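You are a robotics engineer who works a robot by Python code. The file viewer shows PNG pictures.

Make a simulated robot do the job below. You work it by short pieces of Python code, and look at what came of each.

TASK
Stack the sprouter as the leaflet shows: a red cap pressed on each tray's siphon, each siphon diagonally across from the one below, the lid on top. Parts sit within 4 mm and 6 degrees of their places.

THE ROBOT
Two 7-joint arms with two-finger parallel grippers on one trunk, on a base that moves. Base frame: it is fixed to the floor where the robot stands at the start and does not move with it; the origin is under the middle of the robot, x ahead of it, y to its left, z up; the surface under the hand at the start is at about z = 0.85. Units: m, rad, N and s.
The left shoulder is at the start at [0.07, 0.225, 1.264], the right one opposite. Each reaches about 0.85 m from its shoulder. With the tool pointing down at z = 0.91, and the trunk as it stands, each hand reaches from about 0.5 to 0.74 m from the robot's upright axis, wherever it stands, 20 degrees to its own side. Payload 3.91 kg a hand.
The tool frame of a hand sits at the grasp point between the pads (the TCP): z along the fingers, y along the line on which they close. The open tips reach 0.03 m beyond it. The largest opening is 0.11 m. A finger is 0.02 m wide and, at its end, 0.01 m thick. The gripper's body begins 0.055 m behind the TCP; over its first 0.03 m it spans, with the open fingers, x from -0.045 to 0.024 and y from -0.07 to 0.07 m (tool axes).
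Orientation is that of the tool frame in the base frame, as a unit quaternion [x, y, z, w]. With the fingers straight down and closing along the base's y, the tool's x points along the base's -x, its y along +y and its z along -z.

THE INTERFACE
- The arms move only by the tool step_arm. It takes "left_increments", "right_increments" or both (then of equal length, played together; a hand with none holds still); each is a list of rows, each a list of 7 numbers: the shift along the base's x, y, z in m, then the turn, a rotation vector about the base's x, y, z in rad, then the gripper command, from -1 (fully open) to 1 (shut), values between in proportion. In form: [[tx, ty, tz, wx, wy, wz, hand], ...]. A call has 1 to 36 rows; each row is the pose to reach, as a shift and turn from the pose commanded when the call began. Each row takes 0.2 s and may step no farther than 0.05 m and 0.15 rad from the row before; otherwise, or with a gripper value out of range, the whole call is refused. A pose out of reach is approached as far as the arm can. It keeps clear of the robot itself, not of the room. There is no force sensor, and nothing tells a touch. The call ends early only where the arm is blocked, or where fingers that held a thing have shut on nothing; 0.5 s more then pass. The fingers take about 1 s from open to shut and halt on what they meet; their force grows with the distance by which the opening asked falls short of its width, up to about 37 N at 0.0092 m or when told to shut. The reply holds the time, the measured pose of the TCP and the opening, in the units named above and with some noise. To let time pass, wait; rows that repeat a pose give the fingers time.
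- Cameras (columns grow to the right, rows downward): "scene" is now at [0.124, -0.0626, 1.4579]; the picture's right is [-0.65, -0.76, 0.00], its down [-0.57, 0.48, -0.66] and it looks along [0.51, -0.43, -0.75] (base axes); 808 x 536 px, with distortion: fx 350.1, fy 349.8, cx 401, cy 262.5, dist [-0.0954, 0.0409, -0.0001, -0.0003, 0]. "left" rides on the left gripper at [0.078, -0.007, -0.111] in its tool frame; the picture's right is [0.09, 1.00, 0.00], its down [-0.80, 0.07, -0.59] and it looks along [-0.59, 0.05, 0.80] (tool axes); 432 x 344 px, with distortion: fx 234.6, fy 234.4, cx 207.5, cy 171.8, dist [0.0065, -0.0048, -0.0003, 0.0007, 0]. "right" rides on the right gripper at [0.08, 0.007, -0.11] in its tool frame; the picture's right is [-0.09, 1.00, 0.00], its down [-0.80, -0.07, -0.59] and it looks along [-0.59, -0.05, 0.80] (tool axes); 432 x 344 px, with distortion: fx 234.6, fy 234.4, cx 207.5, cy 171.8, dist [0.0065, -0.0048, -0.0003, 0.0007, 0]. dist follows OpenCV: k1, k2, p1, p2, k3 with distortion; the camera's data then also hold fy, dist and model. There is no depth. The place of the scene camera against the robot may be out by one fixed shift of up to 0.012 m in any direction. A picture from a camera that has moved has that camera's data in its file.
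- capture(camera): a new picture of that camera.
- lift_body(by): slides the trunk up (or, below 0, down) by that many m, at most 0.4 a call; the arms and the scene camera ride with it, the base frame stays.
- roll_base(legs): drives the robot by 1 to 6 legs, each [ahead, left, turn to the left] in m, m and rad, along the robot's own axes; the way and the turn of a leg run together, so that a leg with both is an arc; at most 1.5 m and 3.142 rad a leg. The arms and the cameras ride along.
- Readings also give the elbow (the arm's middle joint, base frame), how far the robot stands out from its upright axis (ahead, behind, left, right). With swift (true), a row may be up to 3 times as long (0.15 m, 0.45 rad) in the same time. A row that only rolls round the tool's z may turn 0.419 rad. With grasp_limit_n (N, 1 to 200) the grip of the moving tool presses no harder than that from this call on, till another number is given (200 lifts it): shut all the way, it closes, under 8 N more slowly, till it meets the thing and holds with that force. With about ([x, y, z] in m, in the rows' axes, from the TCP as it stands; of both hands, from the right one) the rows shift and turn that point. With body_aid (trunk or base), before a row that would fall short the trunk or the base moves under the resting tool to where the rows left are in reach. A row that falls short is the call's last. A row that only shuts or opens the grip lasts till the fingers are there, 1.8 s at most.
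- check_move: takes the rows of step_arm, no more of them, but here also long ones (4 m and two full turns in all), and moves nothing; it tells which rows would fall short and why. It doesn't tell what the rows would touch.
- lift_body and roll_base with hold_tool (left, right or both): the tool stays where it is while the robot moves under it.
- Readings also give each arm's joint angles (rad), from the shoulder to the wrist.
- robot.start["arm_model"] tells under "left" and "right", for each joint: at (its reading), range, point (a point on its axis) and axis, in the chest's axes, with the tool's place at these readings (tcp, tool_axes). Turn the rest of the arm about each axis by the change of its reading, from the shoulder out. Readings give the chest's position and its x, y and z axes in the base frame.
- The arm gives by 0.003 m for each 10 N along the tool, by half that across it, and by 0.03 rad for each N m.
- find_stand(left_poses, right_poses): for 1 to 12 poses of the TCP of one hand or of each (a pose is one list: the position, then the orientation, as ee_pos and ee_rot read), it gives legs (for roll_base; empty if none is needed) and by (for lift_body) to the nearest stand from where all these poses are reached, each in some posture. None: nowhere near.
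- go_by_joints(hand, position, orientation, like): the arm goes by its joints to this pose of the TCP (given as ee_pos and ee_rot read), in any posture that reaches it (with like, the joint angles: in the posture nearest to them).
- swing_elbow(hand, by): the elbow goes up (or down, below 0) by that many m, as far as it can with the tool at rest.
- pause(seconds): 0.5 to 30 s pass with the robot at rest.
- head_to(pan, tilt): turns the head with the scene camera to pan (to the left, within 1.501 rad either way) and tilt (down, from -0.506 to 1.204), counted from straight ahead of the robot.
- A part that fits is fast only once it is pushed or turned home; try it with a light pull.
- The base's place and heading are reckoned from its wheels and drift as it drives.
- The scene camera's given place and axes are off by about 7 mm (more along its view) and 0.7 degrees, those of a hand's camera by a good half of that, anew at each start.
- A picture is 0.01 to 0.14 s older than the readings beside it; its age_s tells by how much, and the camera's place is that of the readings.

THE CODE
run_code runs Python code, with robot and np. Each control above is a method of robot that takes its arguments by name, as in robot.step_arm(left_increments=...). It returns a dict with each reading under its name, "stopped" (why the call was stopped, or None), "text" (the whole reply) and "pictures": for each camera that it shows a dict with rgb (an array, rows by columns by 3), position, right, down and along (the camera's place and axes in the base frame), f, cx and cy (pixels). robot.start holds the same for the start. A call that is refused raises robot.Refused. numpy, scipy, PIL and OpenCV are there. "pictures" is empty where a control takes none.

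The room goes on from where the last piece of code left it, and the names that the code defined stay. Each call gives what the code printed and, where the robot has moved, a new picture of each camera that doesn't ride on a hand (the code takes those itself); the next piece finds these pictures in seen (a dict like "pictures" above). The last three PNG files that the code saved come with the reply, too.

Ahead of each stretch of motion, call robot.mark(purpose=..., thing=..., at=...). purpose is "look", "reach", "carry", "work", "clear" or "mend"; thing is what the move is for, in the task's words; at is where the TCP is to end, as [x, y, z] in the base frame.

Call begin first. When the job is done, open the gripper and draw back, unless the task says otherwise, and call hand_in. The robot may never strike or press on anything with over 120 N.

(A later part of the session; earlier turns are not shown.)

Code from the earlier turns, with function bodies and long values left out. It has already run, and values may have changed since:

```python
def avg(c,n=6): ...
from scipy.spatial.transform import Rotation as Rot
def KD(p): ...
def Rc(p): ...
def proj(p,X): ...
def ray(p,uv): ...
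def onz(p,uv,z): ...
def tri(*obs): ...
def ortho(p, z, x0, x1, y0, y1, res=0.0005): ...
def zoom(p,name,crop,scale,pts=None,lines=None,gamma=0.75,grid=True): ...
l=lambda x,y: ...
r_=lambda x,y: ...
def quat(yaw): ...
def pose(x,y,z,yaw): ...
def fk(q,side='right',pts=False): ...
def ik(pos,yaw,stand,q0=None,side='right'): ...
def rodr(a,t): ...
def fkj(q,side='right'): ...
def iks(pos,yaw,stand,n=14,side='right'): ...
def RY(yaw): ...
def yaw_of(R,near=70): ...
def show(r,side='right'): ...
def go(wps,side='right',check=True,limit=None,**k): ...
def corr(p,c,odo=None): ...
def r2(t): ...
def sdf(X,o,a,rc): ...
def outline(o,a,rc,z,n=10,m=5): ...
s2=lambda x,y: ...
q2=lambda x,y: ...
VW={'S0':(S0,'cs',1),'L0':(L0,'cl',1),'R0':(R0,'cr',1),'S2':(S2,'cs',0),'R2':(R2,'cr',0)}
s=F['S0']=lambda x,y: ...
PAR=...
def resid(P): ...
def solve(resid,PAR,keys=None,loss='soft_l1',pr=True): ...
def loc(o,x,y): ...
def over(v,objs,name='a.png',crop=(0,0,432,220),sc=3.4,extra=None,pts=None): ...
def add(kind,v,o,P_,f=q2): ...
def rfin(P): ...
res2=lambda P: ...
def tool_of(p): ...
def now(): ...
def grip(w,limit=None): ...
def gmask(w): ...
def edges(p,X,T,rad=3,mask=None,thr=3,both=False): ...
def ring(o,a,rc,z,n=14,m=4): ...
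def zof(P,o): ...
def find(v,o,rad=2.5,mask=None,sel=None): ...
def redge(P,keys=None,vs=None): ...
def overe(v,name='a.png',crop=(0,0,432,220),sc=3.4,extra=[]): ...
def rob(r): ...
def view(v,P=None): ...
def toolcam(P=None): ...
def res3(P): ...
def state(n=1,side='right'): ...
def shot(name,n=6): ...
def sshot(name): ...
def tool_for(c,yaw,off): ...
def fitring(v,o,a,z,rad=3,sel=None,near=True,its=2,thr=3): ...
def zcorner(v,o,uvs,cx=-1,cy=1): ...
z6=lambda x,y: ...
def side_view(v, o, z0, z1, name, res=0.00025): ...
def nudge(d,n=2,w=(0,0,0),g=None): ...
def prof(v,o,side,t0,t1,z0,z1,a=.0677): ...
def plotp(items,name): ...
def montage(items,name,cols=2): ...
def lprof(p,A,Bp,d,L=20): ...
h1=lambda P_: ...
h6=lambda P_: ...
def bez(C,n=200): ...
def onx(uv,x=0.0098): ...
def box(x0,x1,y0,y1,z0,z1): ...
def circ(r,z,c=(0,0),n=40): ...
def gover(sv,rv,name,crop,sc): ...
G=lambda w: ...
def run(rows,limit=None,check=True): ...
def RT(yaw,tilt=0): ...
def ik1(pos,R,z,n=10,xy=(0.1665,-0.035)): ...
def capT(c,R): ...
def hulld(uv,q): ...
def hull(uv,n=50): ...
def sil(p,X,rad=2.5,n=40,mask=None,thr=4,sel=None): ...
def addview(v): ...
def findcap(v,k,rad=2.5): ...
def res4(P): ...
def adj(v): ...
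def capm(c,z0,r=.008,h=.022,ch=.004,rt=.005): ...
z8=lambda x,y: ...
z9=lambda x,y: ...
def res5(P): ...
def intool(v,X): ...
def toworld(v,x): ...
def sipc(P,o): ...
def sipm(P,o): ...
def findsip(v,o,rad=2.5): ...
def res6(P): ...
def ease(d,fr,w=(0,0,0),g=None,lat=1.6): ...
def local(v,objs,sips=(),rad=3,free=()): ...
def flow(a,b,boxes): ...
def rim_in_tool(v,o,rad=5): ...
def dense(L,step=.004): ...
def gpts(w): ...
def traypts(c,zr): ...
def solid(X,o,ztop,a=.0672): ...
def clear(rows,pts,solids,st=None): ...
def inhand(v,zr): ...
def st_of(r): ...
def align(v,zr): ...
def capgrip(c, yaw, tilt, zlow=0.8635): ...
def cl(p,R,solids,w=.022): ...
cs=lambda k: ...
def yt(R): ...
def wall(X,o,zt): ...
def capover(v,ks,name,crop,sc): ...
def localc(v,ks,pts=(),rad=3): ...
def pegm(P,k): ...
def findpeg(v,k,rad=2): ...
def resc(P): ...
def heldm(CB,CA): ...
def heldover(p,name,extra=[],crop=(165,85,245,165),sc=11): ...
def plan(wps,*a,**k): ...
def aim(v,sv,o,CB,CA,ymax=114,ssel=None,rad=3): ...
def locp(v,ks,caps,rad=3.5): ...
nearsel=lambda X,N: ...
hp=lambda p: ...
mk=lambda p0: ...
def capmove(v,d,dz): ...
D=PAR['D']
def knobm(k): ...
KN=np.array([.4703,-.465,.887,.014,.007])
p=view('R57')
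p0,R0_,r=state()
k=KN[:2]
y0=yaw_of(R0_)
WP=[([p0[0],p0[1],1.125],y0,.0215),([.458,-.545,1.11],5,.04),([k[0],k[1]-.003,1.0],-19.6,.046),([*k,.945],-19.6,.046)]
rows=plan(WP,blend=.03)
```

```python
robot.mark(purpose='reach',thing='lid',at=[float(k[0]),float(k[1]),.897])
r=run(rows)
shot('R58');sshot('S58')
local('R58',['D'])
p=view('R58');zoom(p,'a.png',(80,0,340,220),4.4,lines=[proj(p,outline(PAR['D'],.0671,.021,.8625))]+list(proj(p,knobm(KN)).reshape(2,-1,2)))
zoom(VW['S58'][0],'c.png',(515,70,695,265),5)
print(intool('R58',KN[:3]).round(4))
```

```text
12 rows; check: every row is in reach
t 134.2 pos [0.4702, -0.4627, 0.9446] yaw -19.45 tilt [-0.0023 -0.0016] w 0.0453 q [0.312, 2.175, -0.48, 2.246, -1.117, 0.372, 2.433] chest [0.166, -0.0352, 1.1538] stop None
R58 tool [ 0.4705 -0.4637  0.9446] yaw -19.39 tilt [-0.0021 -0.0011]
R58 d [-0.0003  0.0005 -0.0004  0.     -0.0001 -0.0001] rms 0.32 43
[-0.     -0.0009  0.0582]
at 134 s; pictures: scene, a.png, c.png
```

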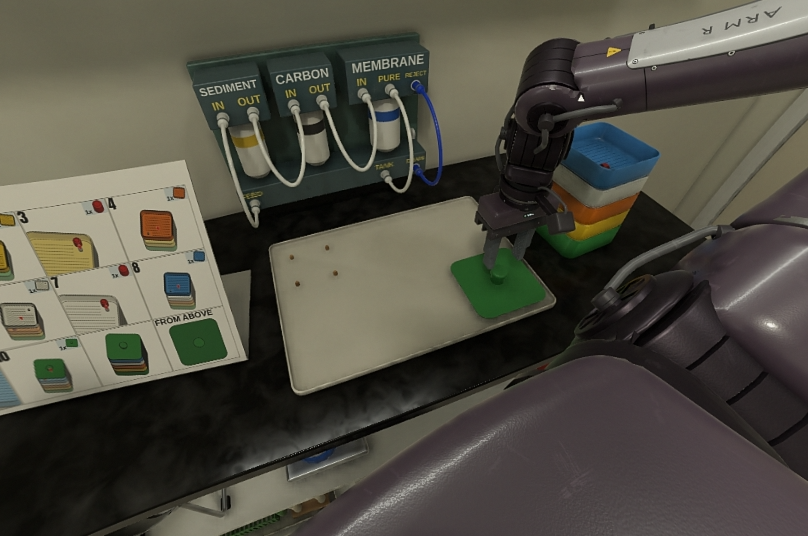

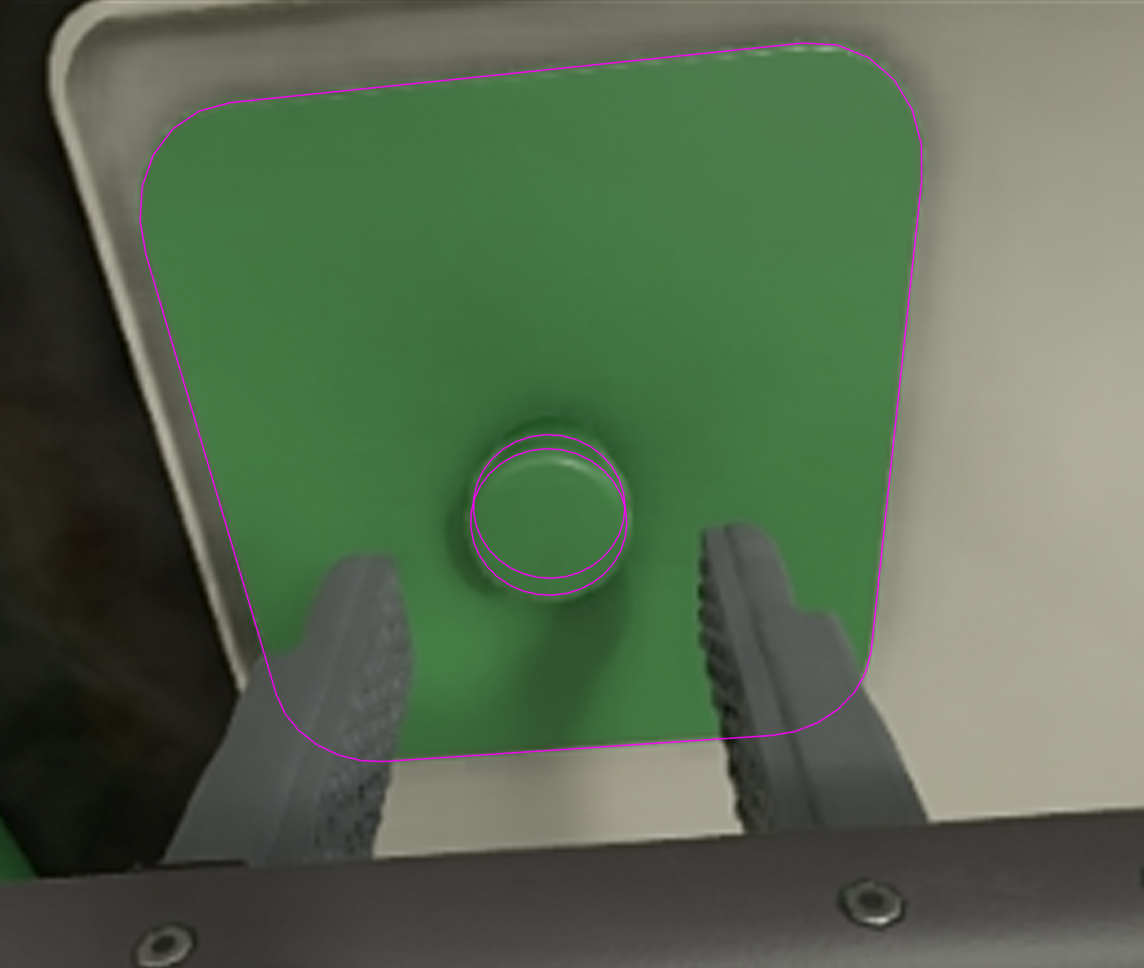

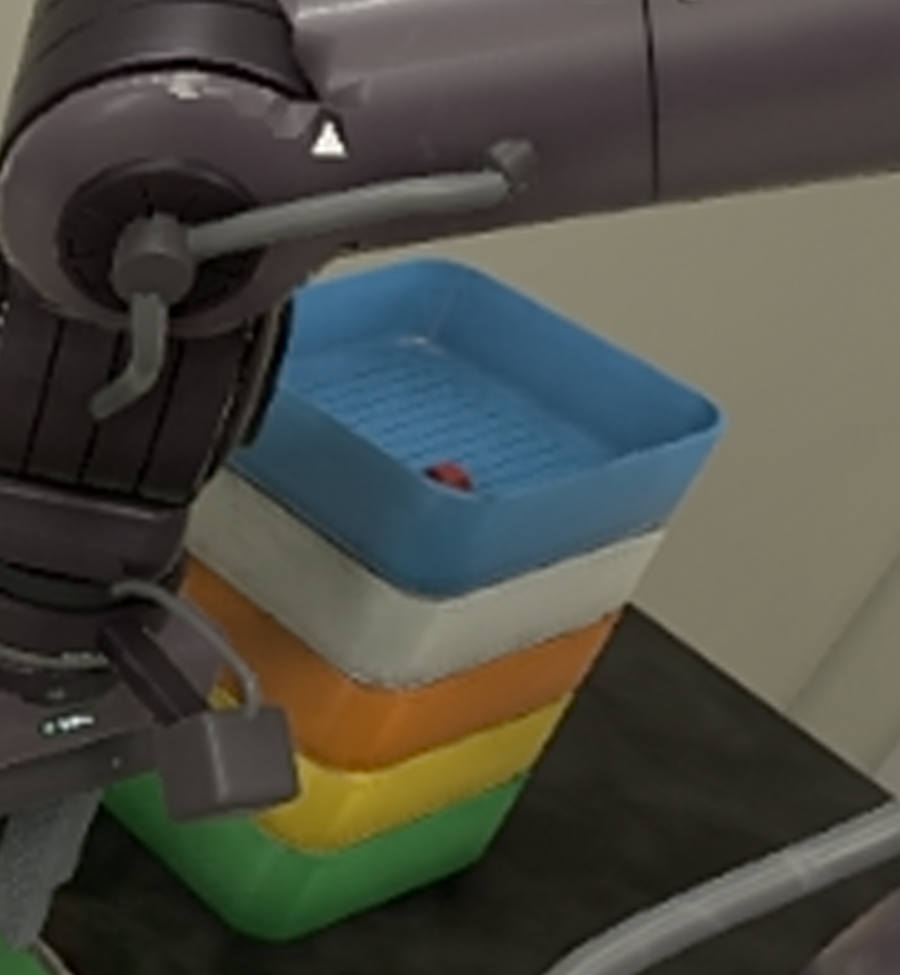

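```python
p0,R0_,r=state()
d=np.r_[PAR['D'][:2],.898]-toworld('R58',[0,0,0]);w=(RT(yaw_of(R0_))*R0_.inv()).as_rotvec();print(d.round(4),w.round(4))
r=ease(d,[.15,.45,.75,.93,1],w=w,g=.040)
shot('R59');local('R59',['D']);x=intool('R59',[*PAR['D'][:2],.8625]);print(x.round(4))
if abs(x[0])<.003 and abs(x[1])<.003 and .032<x[2]<.039:
    r=grip(0)
shot('R60');sshot('S60');local('R60',['D']);x=intool('R60',[*PAR['D'][:2],.8625]);print(x.round(4))
p=view('R60');zoom(p,'a.png',(50,0,360,220),3.8,lines=[proj(p,outline(PAR['D'],.0671,.021,.8625))]+list(proj(p,knobm(KN)).reshape(2,-1,2)))
```

```text
[ 0.0002 -0.0013 -0.0472] [0.0021 0.0011 0.    ]
5 rows; check: every row is in reach
t 135.6 pos [0.4703, -0.4652, 0.8987] yaw -19.45 tilt [-0.002   0.0003] w 0.0404 q [0.239, 2.082, -0.539, 2.224, -1.061, 0.236, 2.426] chest [0.166, -0.0352, 1.1538] stop None
R59 tool [ 0.4701 -0.4655  0.8988] yaw -19.39 tilt [-0.0017  0.0007]
R59 d [ 0.0006 -0.      0.0006 -0.0001  0.0004 -0.0002] rms 0.36 35
[-0.0001 -0.0002  0.0358]
t 136.3 pos [0.4701, -0.4657, 0.8989] yaw -19.45 tilt [-0.002   0.0003] w 0.0284 q [0.239, 2.082, -0.541, 2.224, -1.061, 0.237, 2.424] chest [0.166, -0.0352, 1.1538] stop None
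R60 tool [ 0.4702 -0.4663  0.8986] yaw -19.43 tilt [-0.0013  0.0009]
R60 d [ 0.0014 -0.0002  0.0002 -0.      0.0006 -0.0002] rms 0.29 38
[-0.0001 -0.0002  0.0358]
at 136 s; pictures: scene, a.png
```

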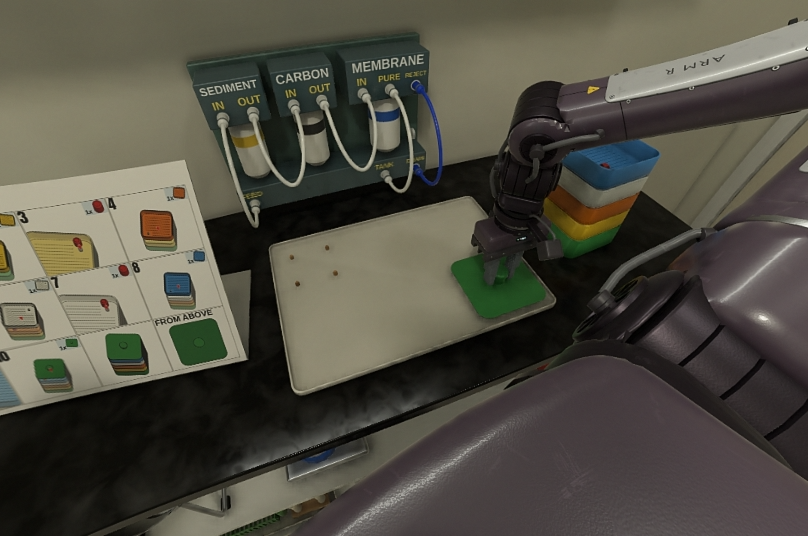

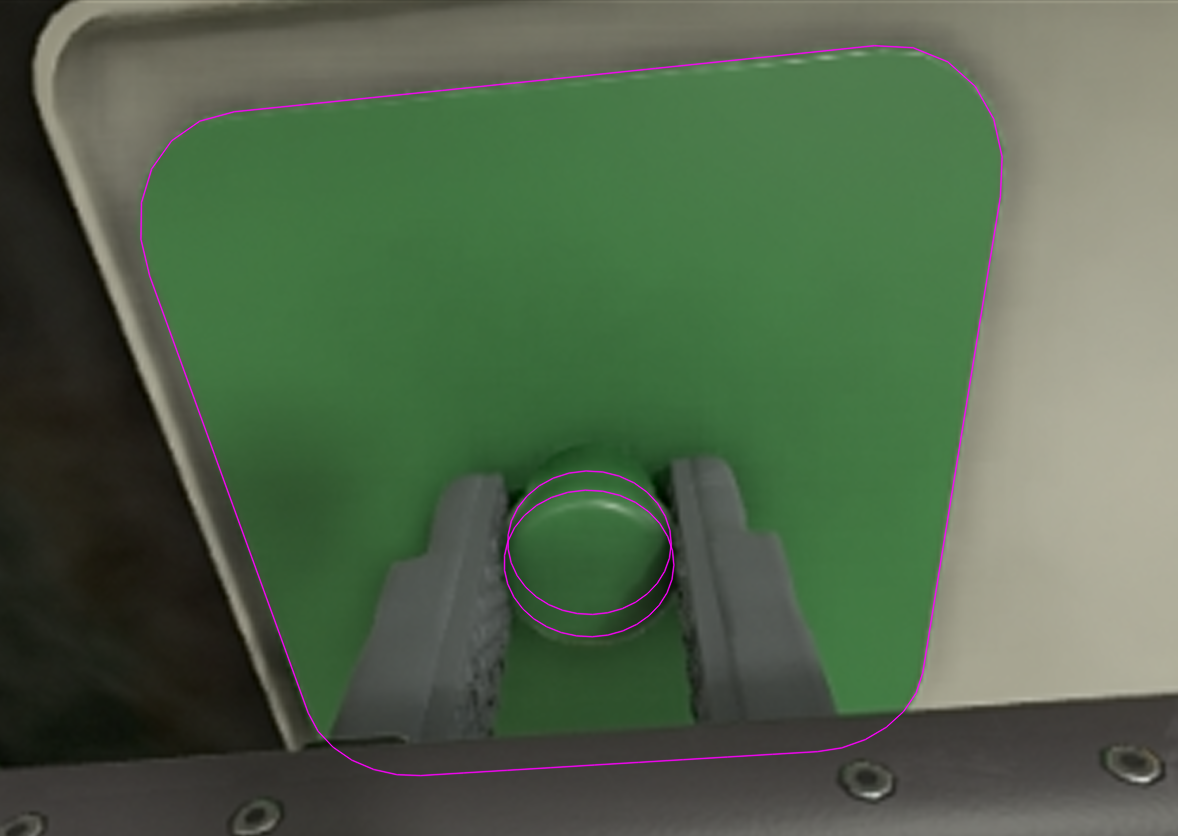

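```python
LT=x.copy();lidt=np.array([intool('R60',q) for z in(.8625,.855) for q in outline(PAR['D'],.0671,.021,z)])
LN=intool('R60',[*PAR['D'][:2],1.8625])-LT;LX=intool('R60',np.r_[PAR['D'][:2]+r2(PAR['D'][2])@[1,0],.8625])-LT
p0,R0_,r=state();yT=yaw_of(R0_)+(-15.65-PAR['D'][2]);c=np.array([.4622,-.6965]);print(yT)
WP=[([p0[0],p0[1],1.0],-19,0),([p0[0]-.001,p0[1]-.045,1.135],-17.5,0),([c[0],c[1],1.135],yT,0),([c[0],c[1],1.109],yT,0)]
rows=plan(WP,blend=.05)
clear(rows,np.r_[gpts(.028),lidt],{'stack':(PAR['U1'],1.0505)})
dd=[solid(p0+x_[:3]+(Rot.from_rotvec(x_[3:6])*R0_).apply(lidt),PAR['U1'],1.0505) for x_ in rows];print(np.round(dd,3))
if min(dd)>.012:
    robot.mark(purpose='carry',thing='lid',at=[float(c[0]),float(c[1]),1.089])
    r=run(rows)
    shot('R61');sshot('S61')
    v='R61';W_=np.array([toworld(v,q) for q in lidt]);n=len(W_)//2
    p=view(v);zoom(p,'a.png',(50,0,360,220),3.8,lines=[proj(p,W_[:n]),proj(p,outline(PAR['U1'],.0671,.021,1.0503))])
    p=view('S61');zoom(p,'b.png',(535,90,685,220),7,lines=[proj(p,W_[:n]),proj(p,outline(PAR['U1'],.0671,.021,1.0503))])
    zoom(p,'c.png',(535,90,685,220),7,gamma=.7)
    print(toworld(v,LT).round(4),(toworld(v,LT+LN)-toworld(v,LT)).round(4))
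```

```text
-15.501065789825047
clearance (m,row) {'hose': (0.1136, 6), 'leaflet': (0.3639, 3), 'stack': (0.0151, 14)}
[0.086 0.086 0.086 0.082 0.073 0.061 0.049 0.042 0.041 0.041 0.041 0.039 0.023 0.015]
14 rows; check: every row is in reach
t 139.5 pos [0.4625, -0.6962, 1.1073] yaw -15.63 tilt [-0.0008 -0.0059] w 0.0284 q [-0.021, 2.433, -0.59, 1.318, -1.234, 0.981, 1.506] chest [0.166, -0.0357, 1.1539] stop None
R61 tool [ 0.4624 -0.6963  1.1066] yaw -15.58 tilt [ 0.0002 -0.0059]
[ 0.4626 -0.6966  1.0707] [-0.0066 -0.0012  1.    ]
at 139 s; pictures: scene, a.png, b.png, c.png
```

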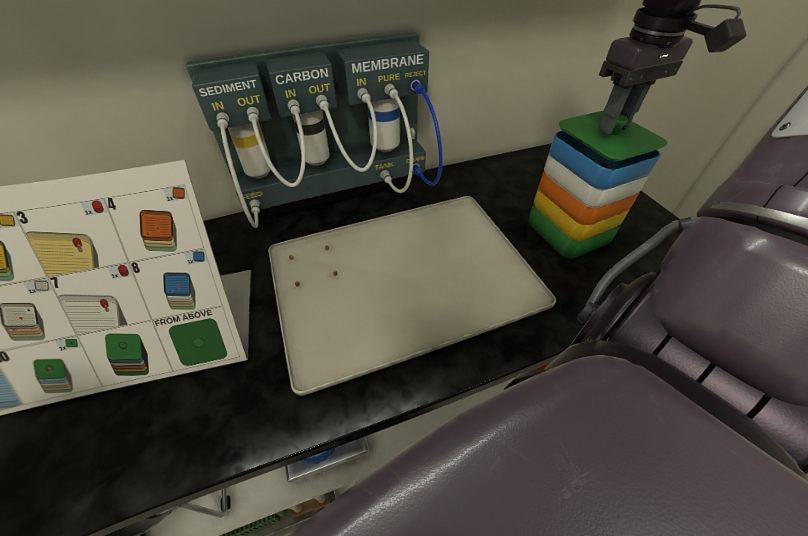

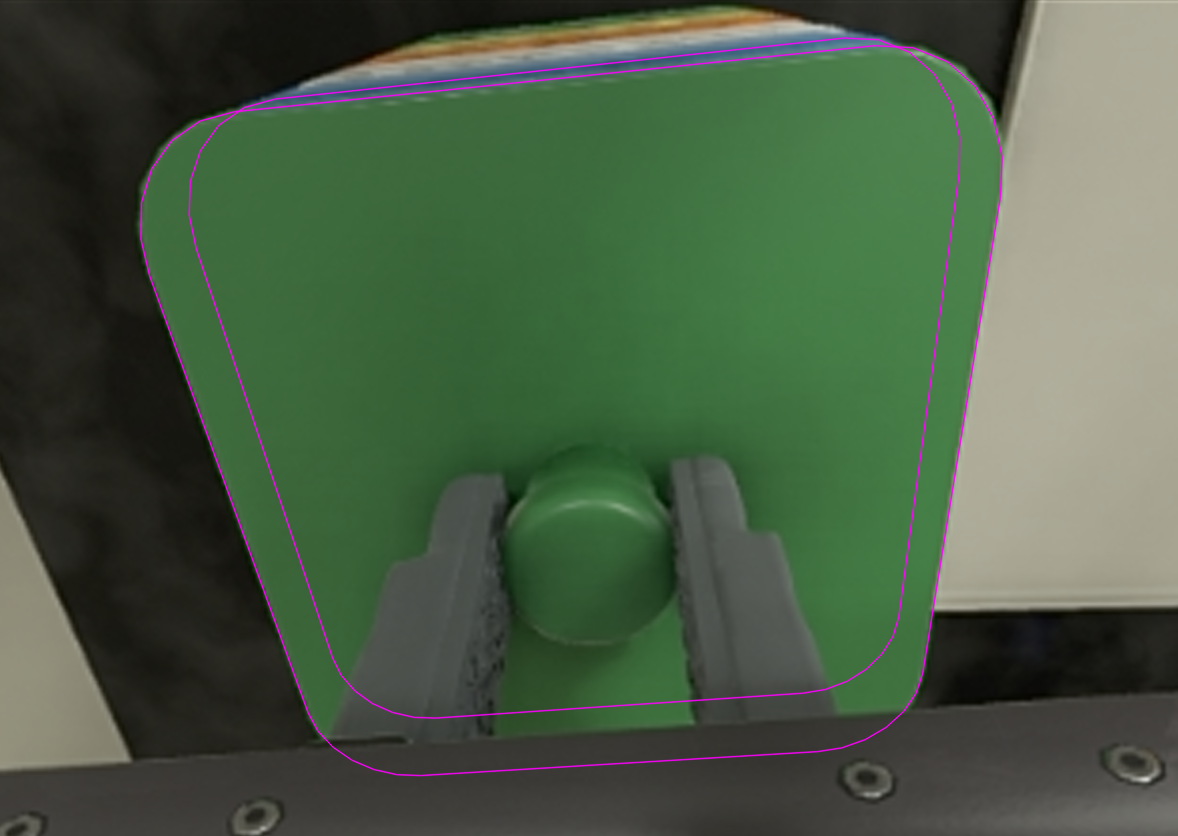

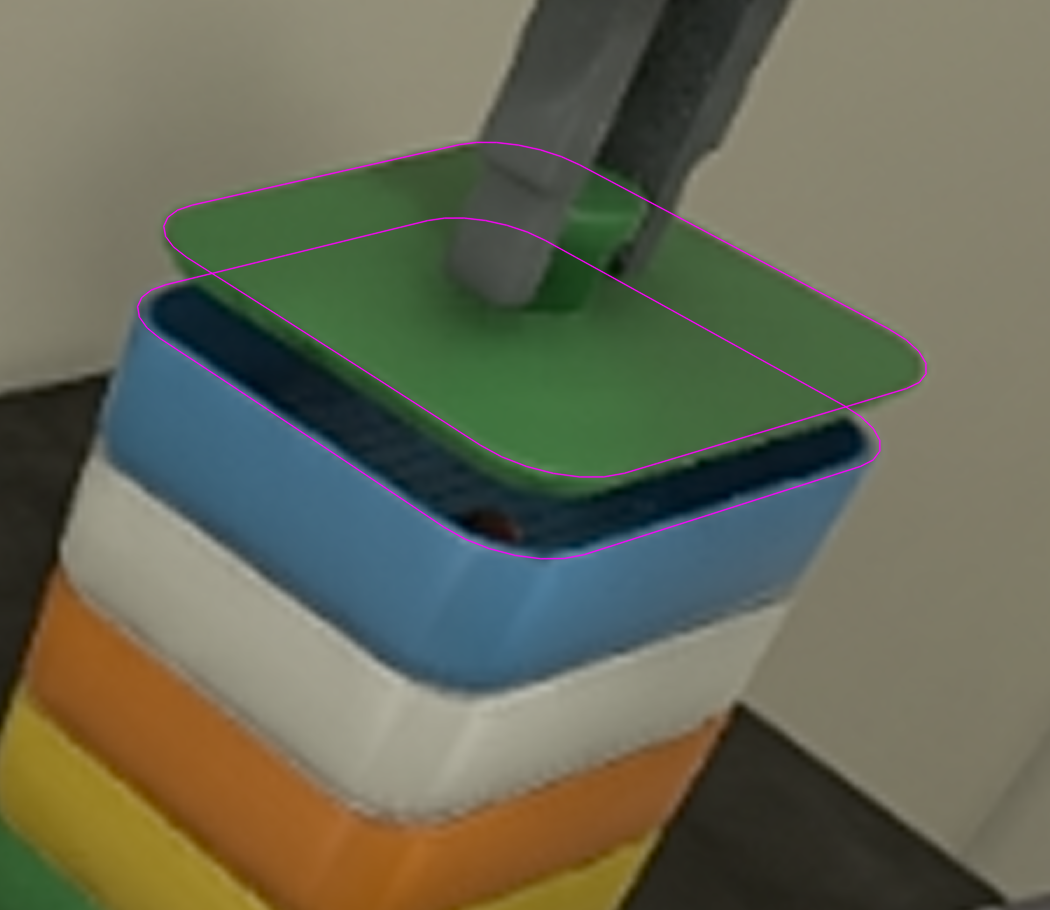

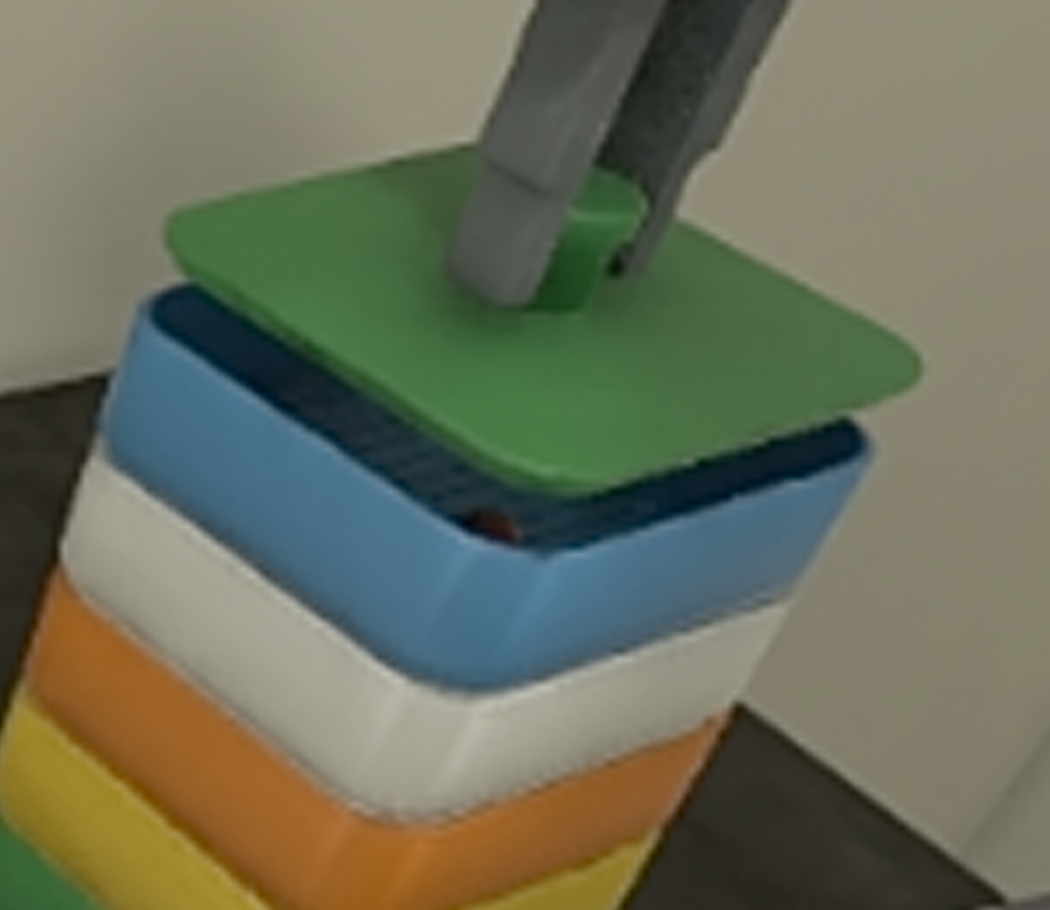

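```python
def lidshow(v,sv):
    shot(v);sshot(sv);W_=np.array([toworld(v,q) for q in lidt]);n=len(W_)//2
    p=view(v);zoom(p,'a.png',(50,0,360,220),3.8,lines=[proj(p,W_[:n]),proj(p,outline(PAR['U1'],.0671,.021,1.0503))])
    p=view(sv);zoom(p,'b.png',(535,90,685,220),7,lines=[proj(p,W_[:n]),proj(p,outline(PAR['U1'],.0671,.021,1.0503))])
    zoom(p,'c.png',(535,90,685,220),7,gamma=.7);ax=toworld(v,LT+LX)-toworld(v,LT)
    print('lid top',toworld(v,LT).round(4),'normal',(toworld(v,LT+LN)-toworld(v,LT)).round(4),'yaw',np.degrees(np.arctan2(ax[1],ax[0])).round(2))
r=ease([-.0003,.0001,-.011],[.3,.7,1],w=(0,.002,0))
lidshow('R62','S62')
```

```text
3 rows; check: every row is in reach
t 140.4 pos [0.4623, -0.6966, 1.0955] yaw -15.63 tilt [-0.0008 -0.0059] w 0.0284 q [-0.002, 2.41, -0.586, 1.34, -1.225, 0.944, 1.527] chest [0.1661, -0.0359, 1.1539] stop None
R62 tool [ 0.4628 -0.6971  1.0959] yaw -15.61 tilt [ 0.0001 -0.0053]
lid top [ 0.463  -0.6973  1.06  ] normal [-0.006  -0.0011  1.    ] yaw -15.79
at 140 s; pictures: scene, a.png, b.png, c.png
```

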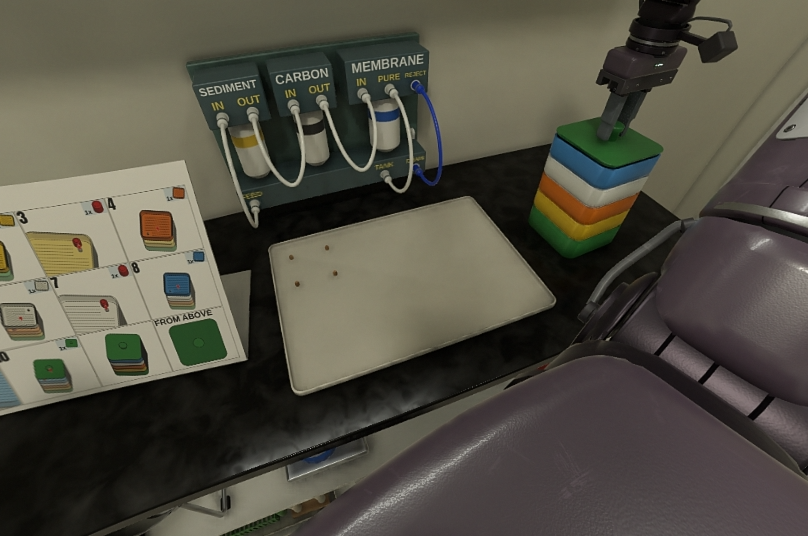

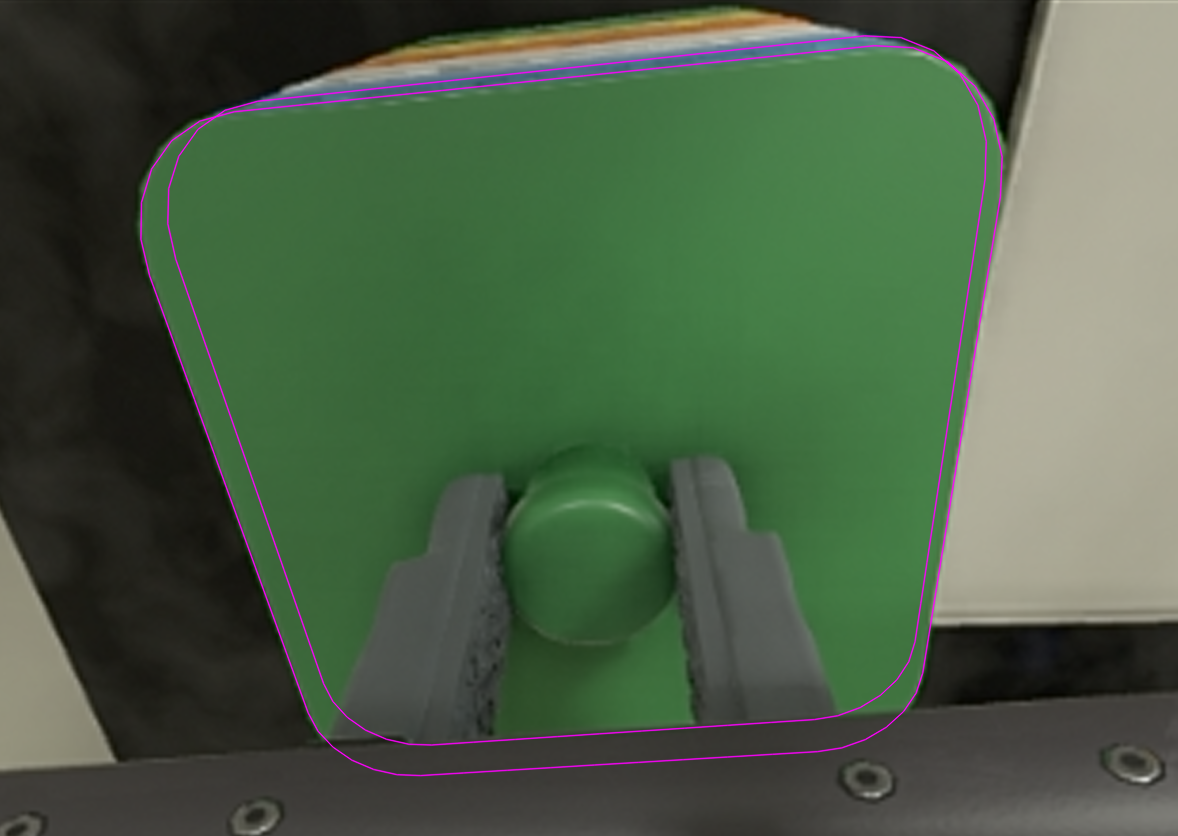

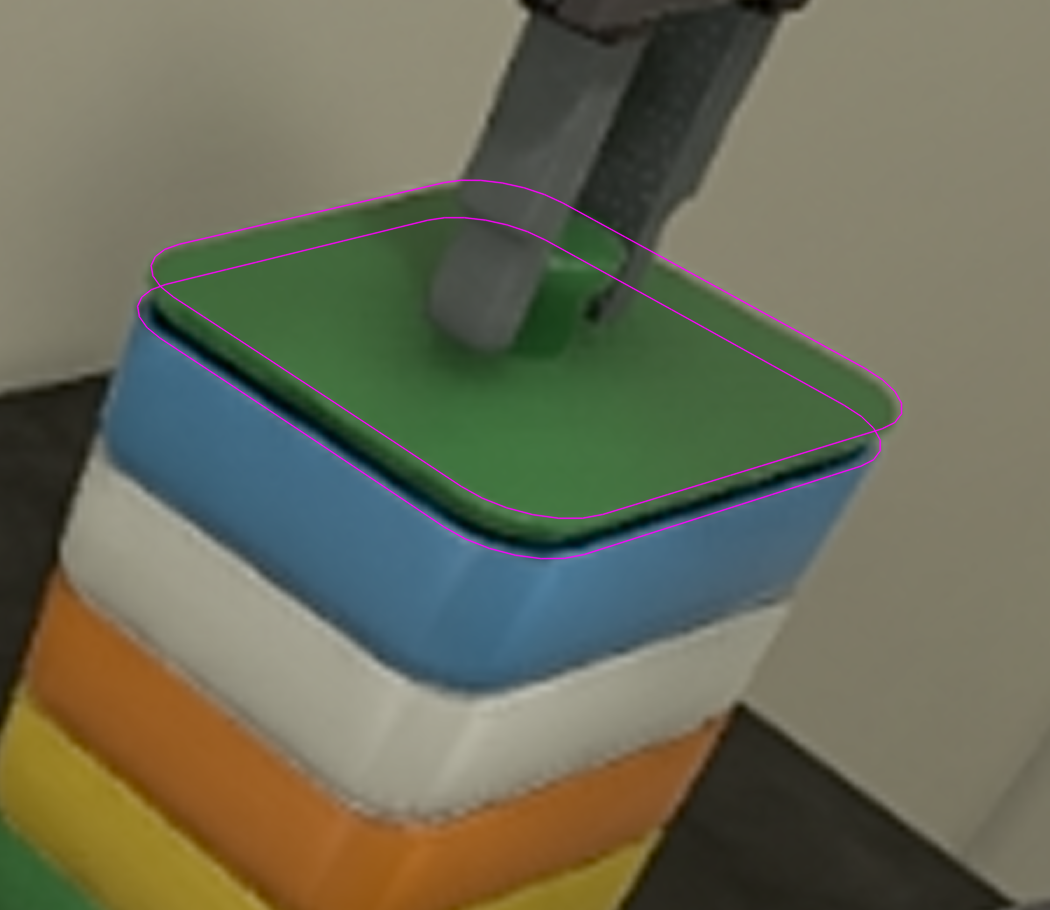

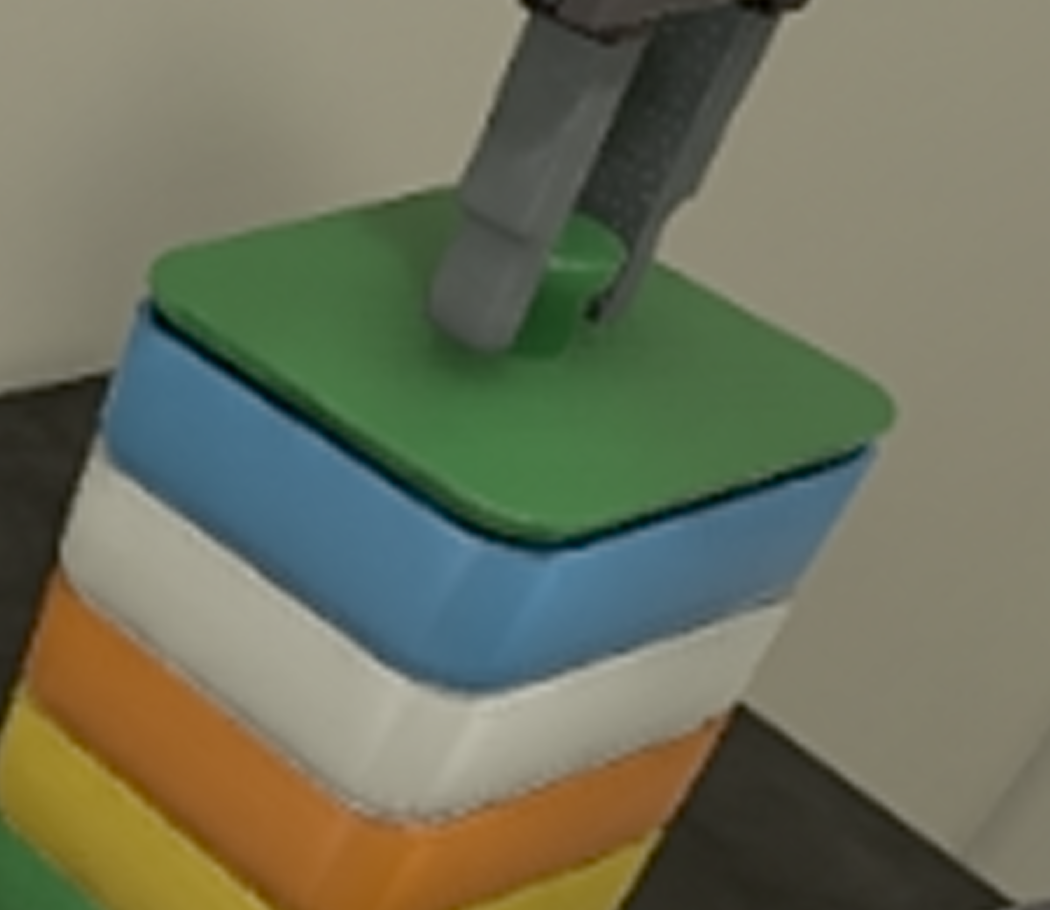

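```python
r=ease([-.0002,.0002,-.0095],[.25,.55,.82,1],w=(0,.002,0))
lidshow('R63','S63')
print(np.round(flow(VW['S62'][0],VW['S63'][0],[(540,165,645,205),(530,200,610,262),(260,230,380,300)]),2))
```

```text
4 rows; check: every row is in reach
t 141.4 pos [0.4624, -0.6958, 1.0882] yaw -15.63 tilt [0.0005 0.004 ] w 0.0284 q [-0.003, 2.398, -0.585, 1.347, -1.222, 0.929, 1.536] chest [0.1658, -0.0356, 1.154] stop None
R63 tool [ 0.4625 -0.6963  1.0884] yaw -15.63 tilt [0.0001 0.0036]
lid top [ 0.4624 -0.6965  1.0526] normal [ 0.0029 -0.0011  1.    ] yaw -15.81
[[-0.13  0.02]
 [-0.12 -0.04]
 [ 0.09  0.  ]]
at 141 s; pictures: scene, a.png, b.png, c.png
```

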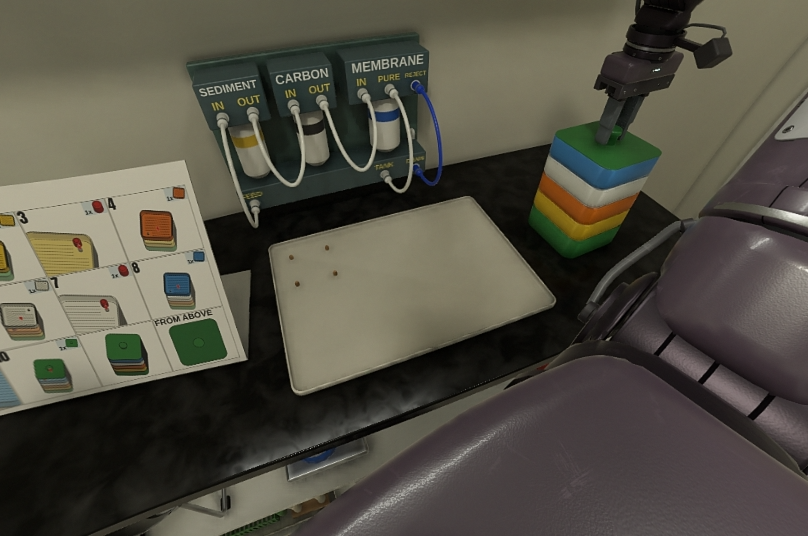

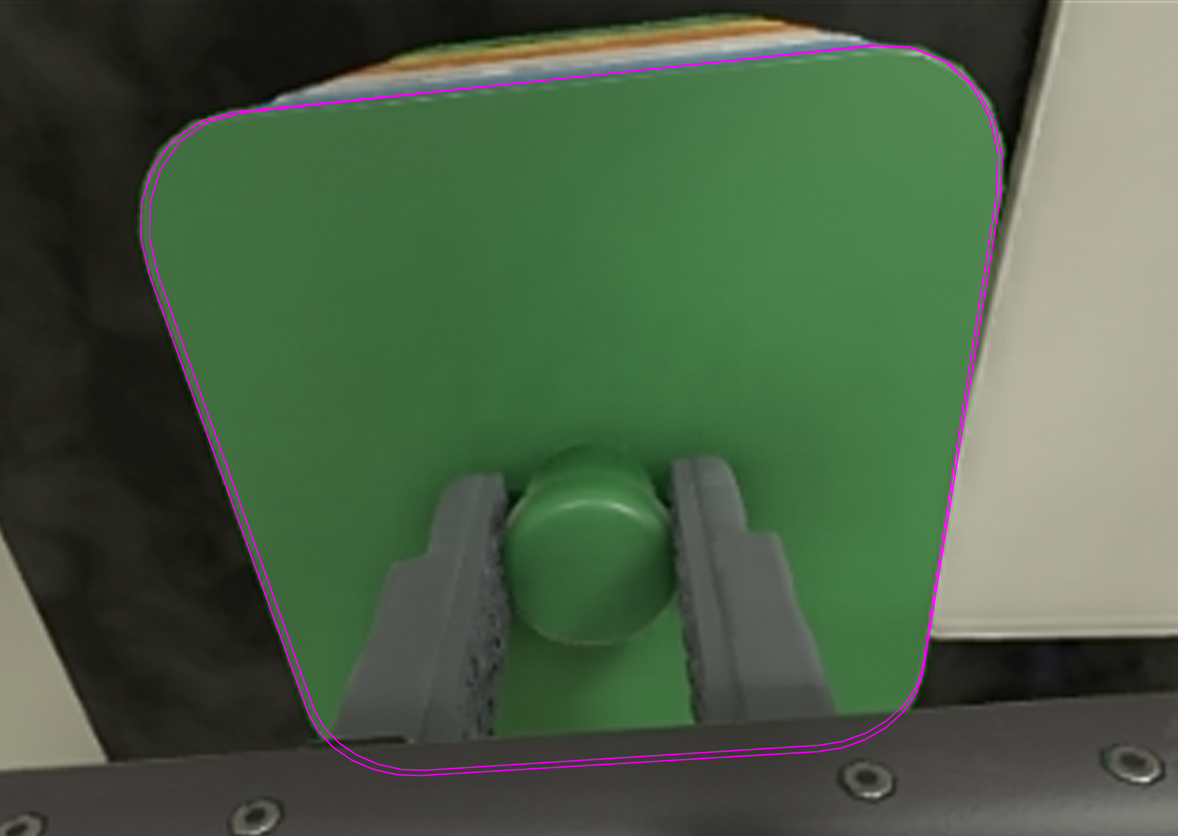

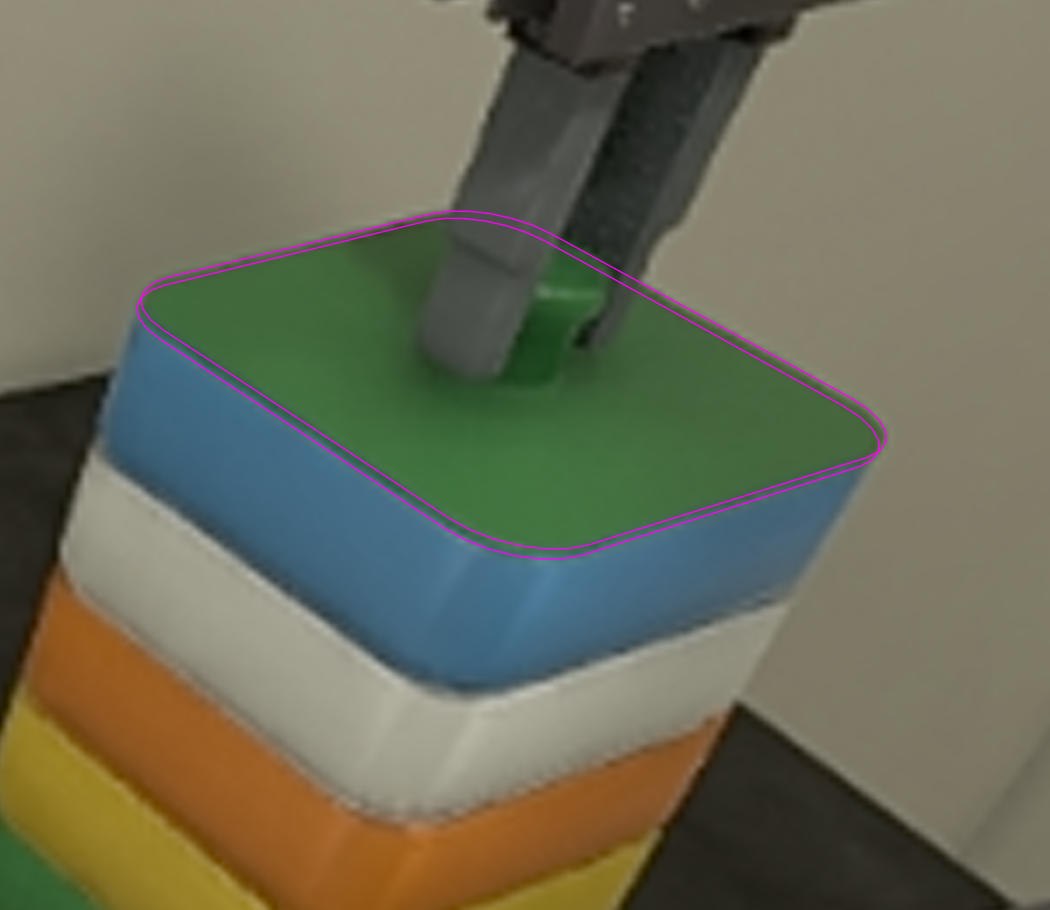

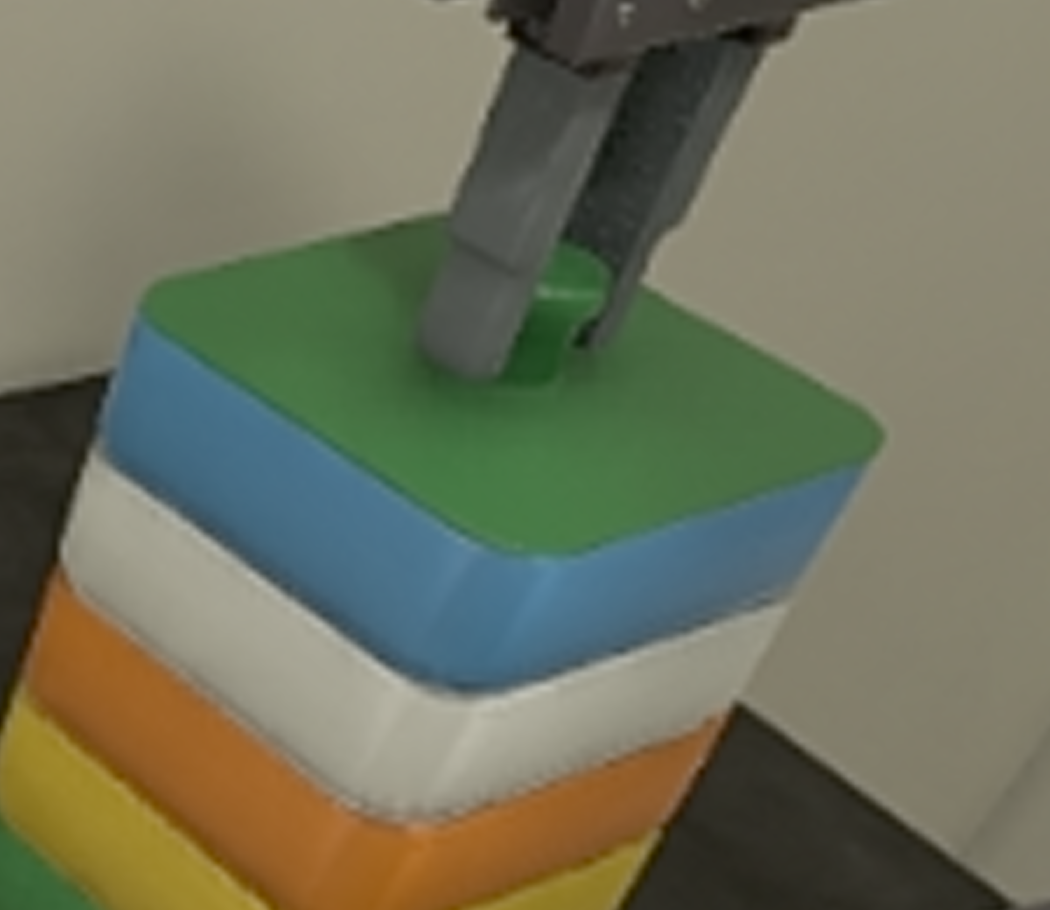

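```python
robot.mark(purpose='work',thing='lid',at=[.4624,-.6963,1.088])
r=run([[0,0,-.0025,0,0,0,1],[0,0,-.0045,0,0,0,1]],check=False)
sshot('S64');z1=r['right_ee_pos'][2]
end=[.42,-.53,1.15]
robot.mark(purpose='clear',thing='lid',at=end)
r=run([[0,0,.003,0,0,0,1],[0,0,.006,0,0,0,1],[0,0,.006,0,0,0,G(.05)]],check=False)
assert r['right_gripper_width']>.042
p0,R0_,r=state();y0=yaw_of(R0_)
rows=plan([([p0[0],p0[1],1.15],y0,.07),(end,y0,.11)],blend=.025)
X=knobm([.4624,-.6965,1.078,.015,.025]);from scipy.spatial import cKDTree
print([round(cKDTree(X).query(p0+x_[:3]+(Rot.from_rotvec(x_[3:6])*R0_).apply(gpts((1-x_[6])*.055)))[0].min(),3) for x_ in rows])
r=run(rows)
shot('R65');sshot('S65')
zoom(VW['S65'][0],'c.png',(515,90,695,270),5.5,gamma=.7);zoom(VW['R65'][0],'a.png',(0,0,432,344),2.5)
```

```text
t 142.0 pos [0.4624, -0.6953, 1.0881] yaw -15.74 tilt [-0.0017  0.0023] w 0.0284 q [-0.007, 2.395, -0.583, 1.346, -1.222, 0.927, 1.536] chest [0.1658, -0.0335, 1.1544] stop None
t 143.2 pos [0.4625, -0.6957, 1.0889] yaw -15.63 tilt [0.0005 0.004 ] w 0.0503 q [-0.005, 2.398, -0.583, 1.347, -1.225, 0.929, 1.534] chest [0.1668, -0.0358, 1.1542] stop None
[np.float64(0.013), np.float64(0.016), np.float64(0.037), np.float64(0.042), np.float64(0.044), np.float64(0.063), np.float64(0.085), np.float64(0.1), np.float64(0.106)]
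9 rows; check: right hand would fall short: row 7, 8, 9 (row 7: joint 2, 5 at its end (1 is at the shoulder); short by 0.01 m and 0.0 rad; another posture of the arm reaches the last pose; with body_aid the robot looks for a place from which the rows are in reach)
R65 tool [ 0.4626 -0.6965  1.0891] yaw -15.61 tilt [0.0009 0.0047]
at 143 s; pictures: scene, c.png, a.png
```

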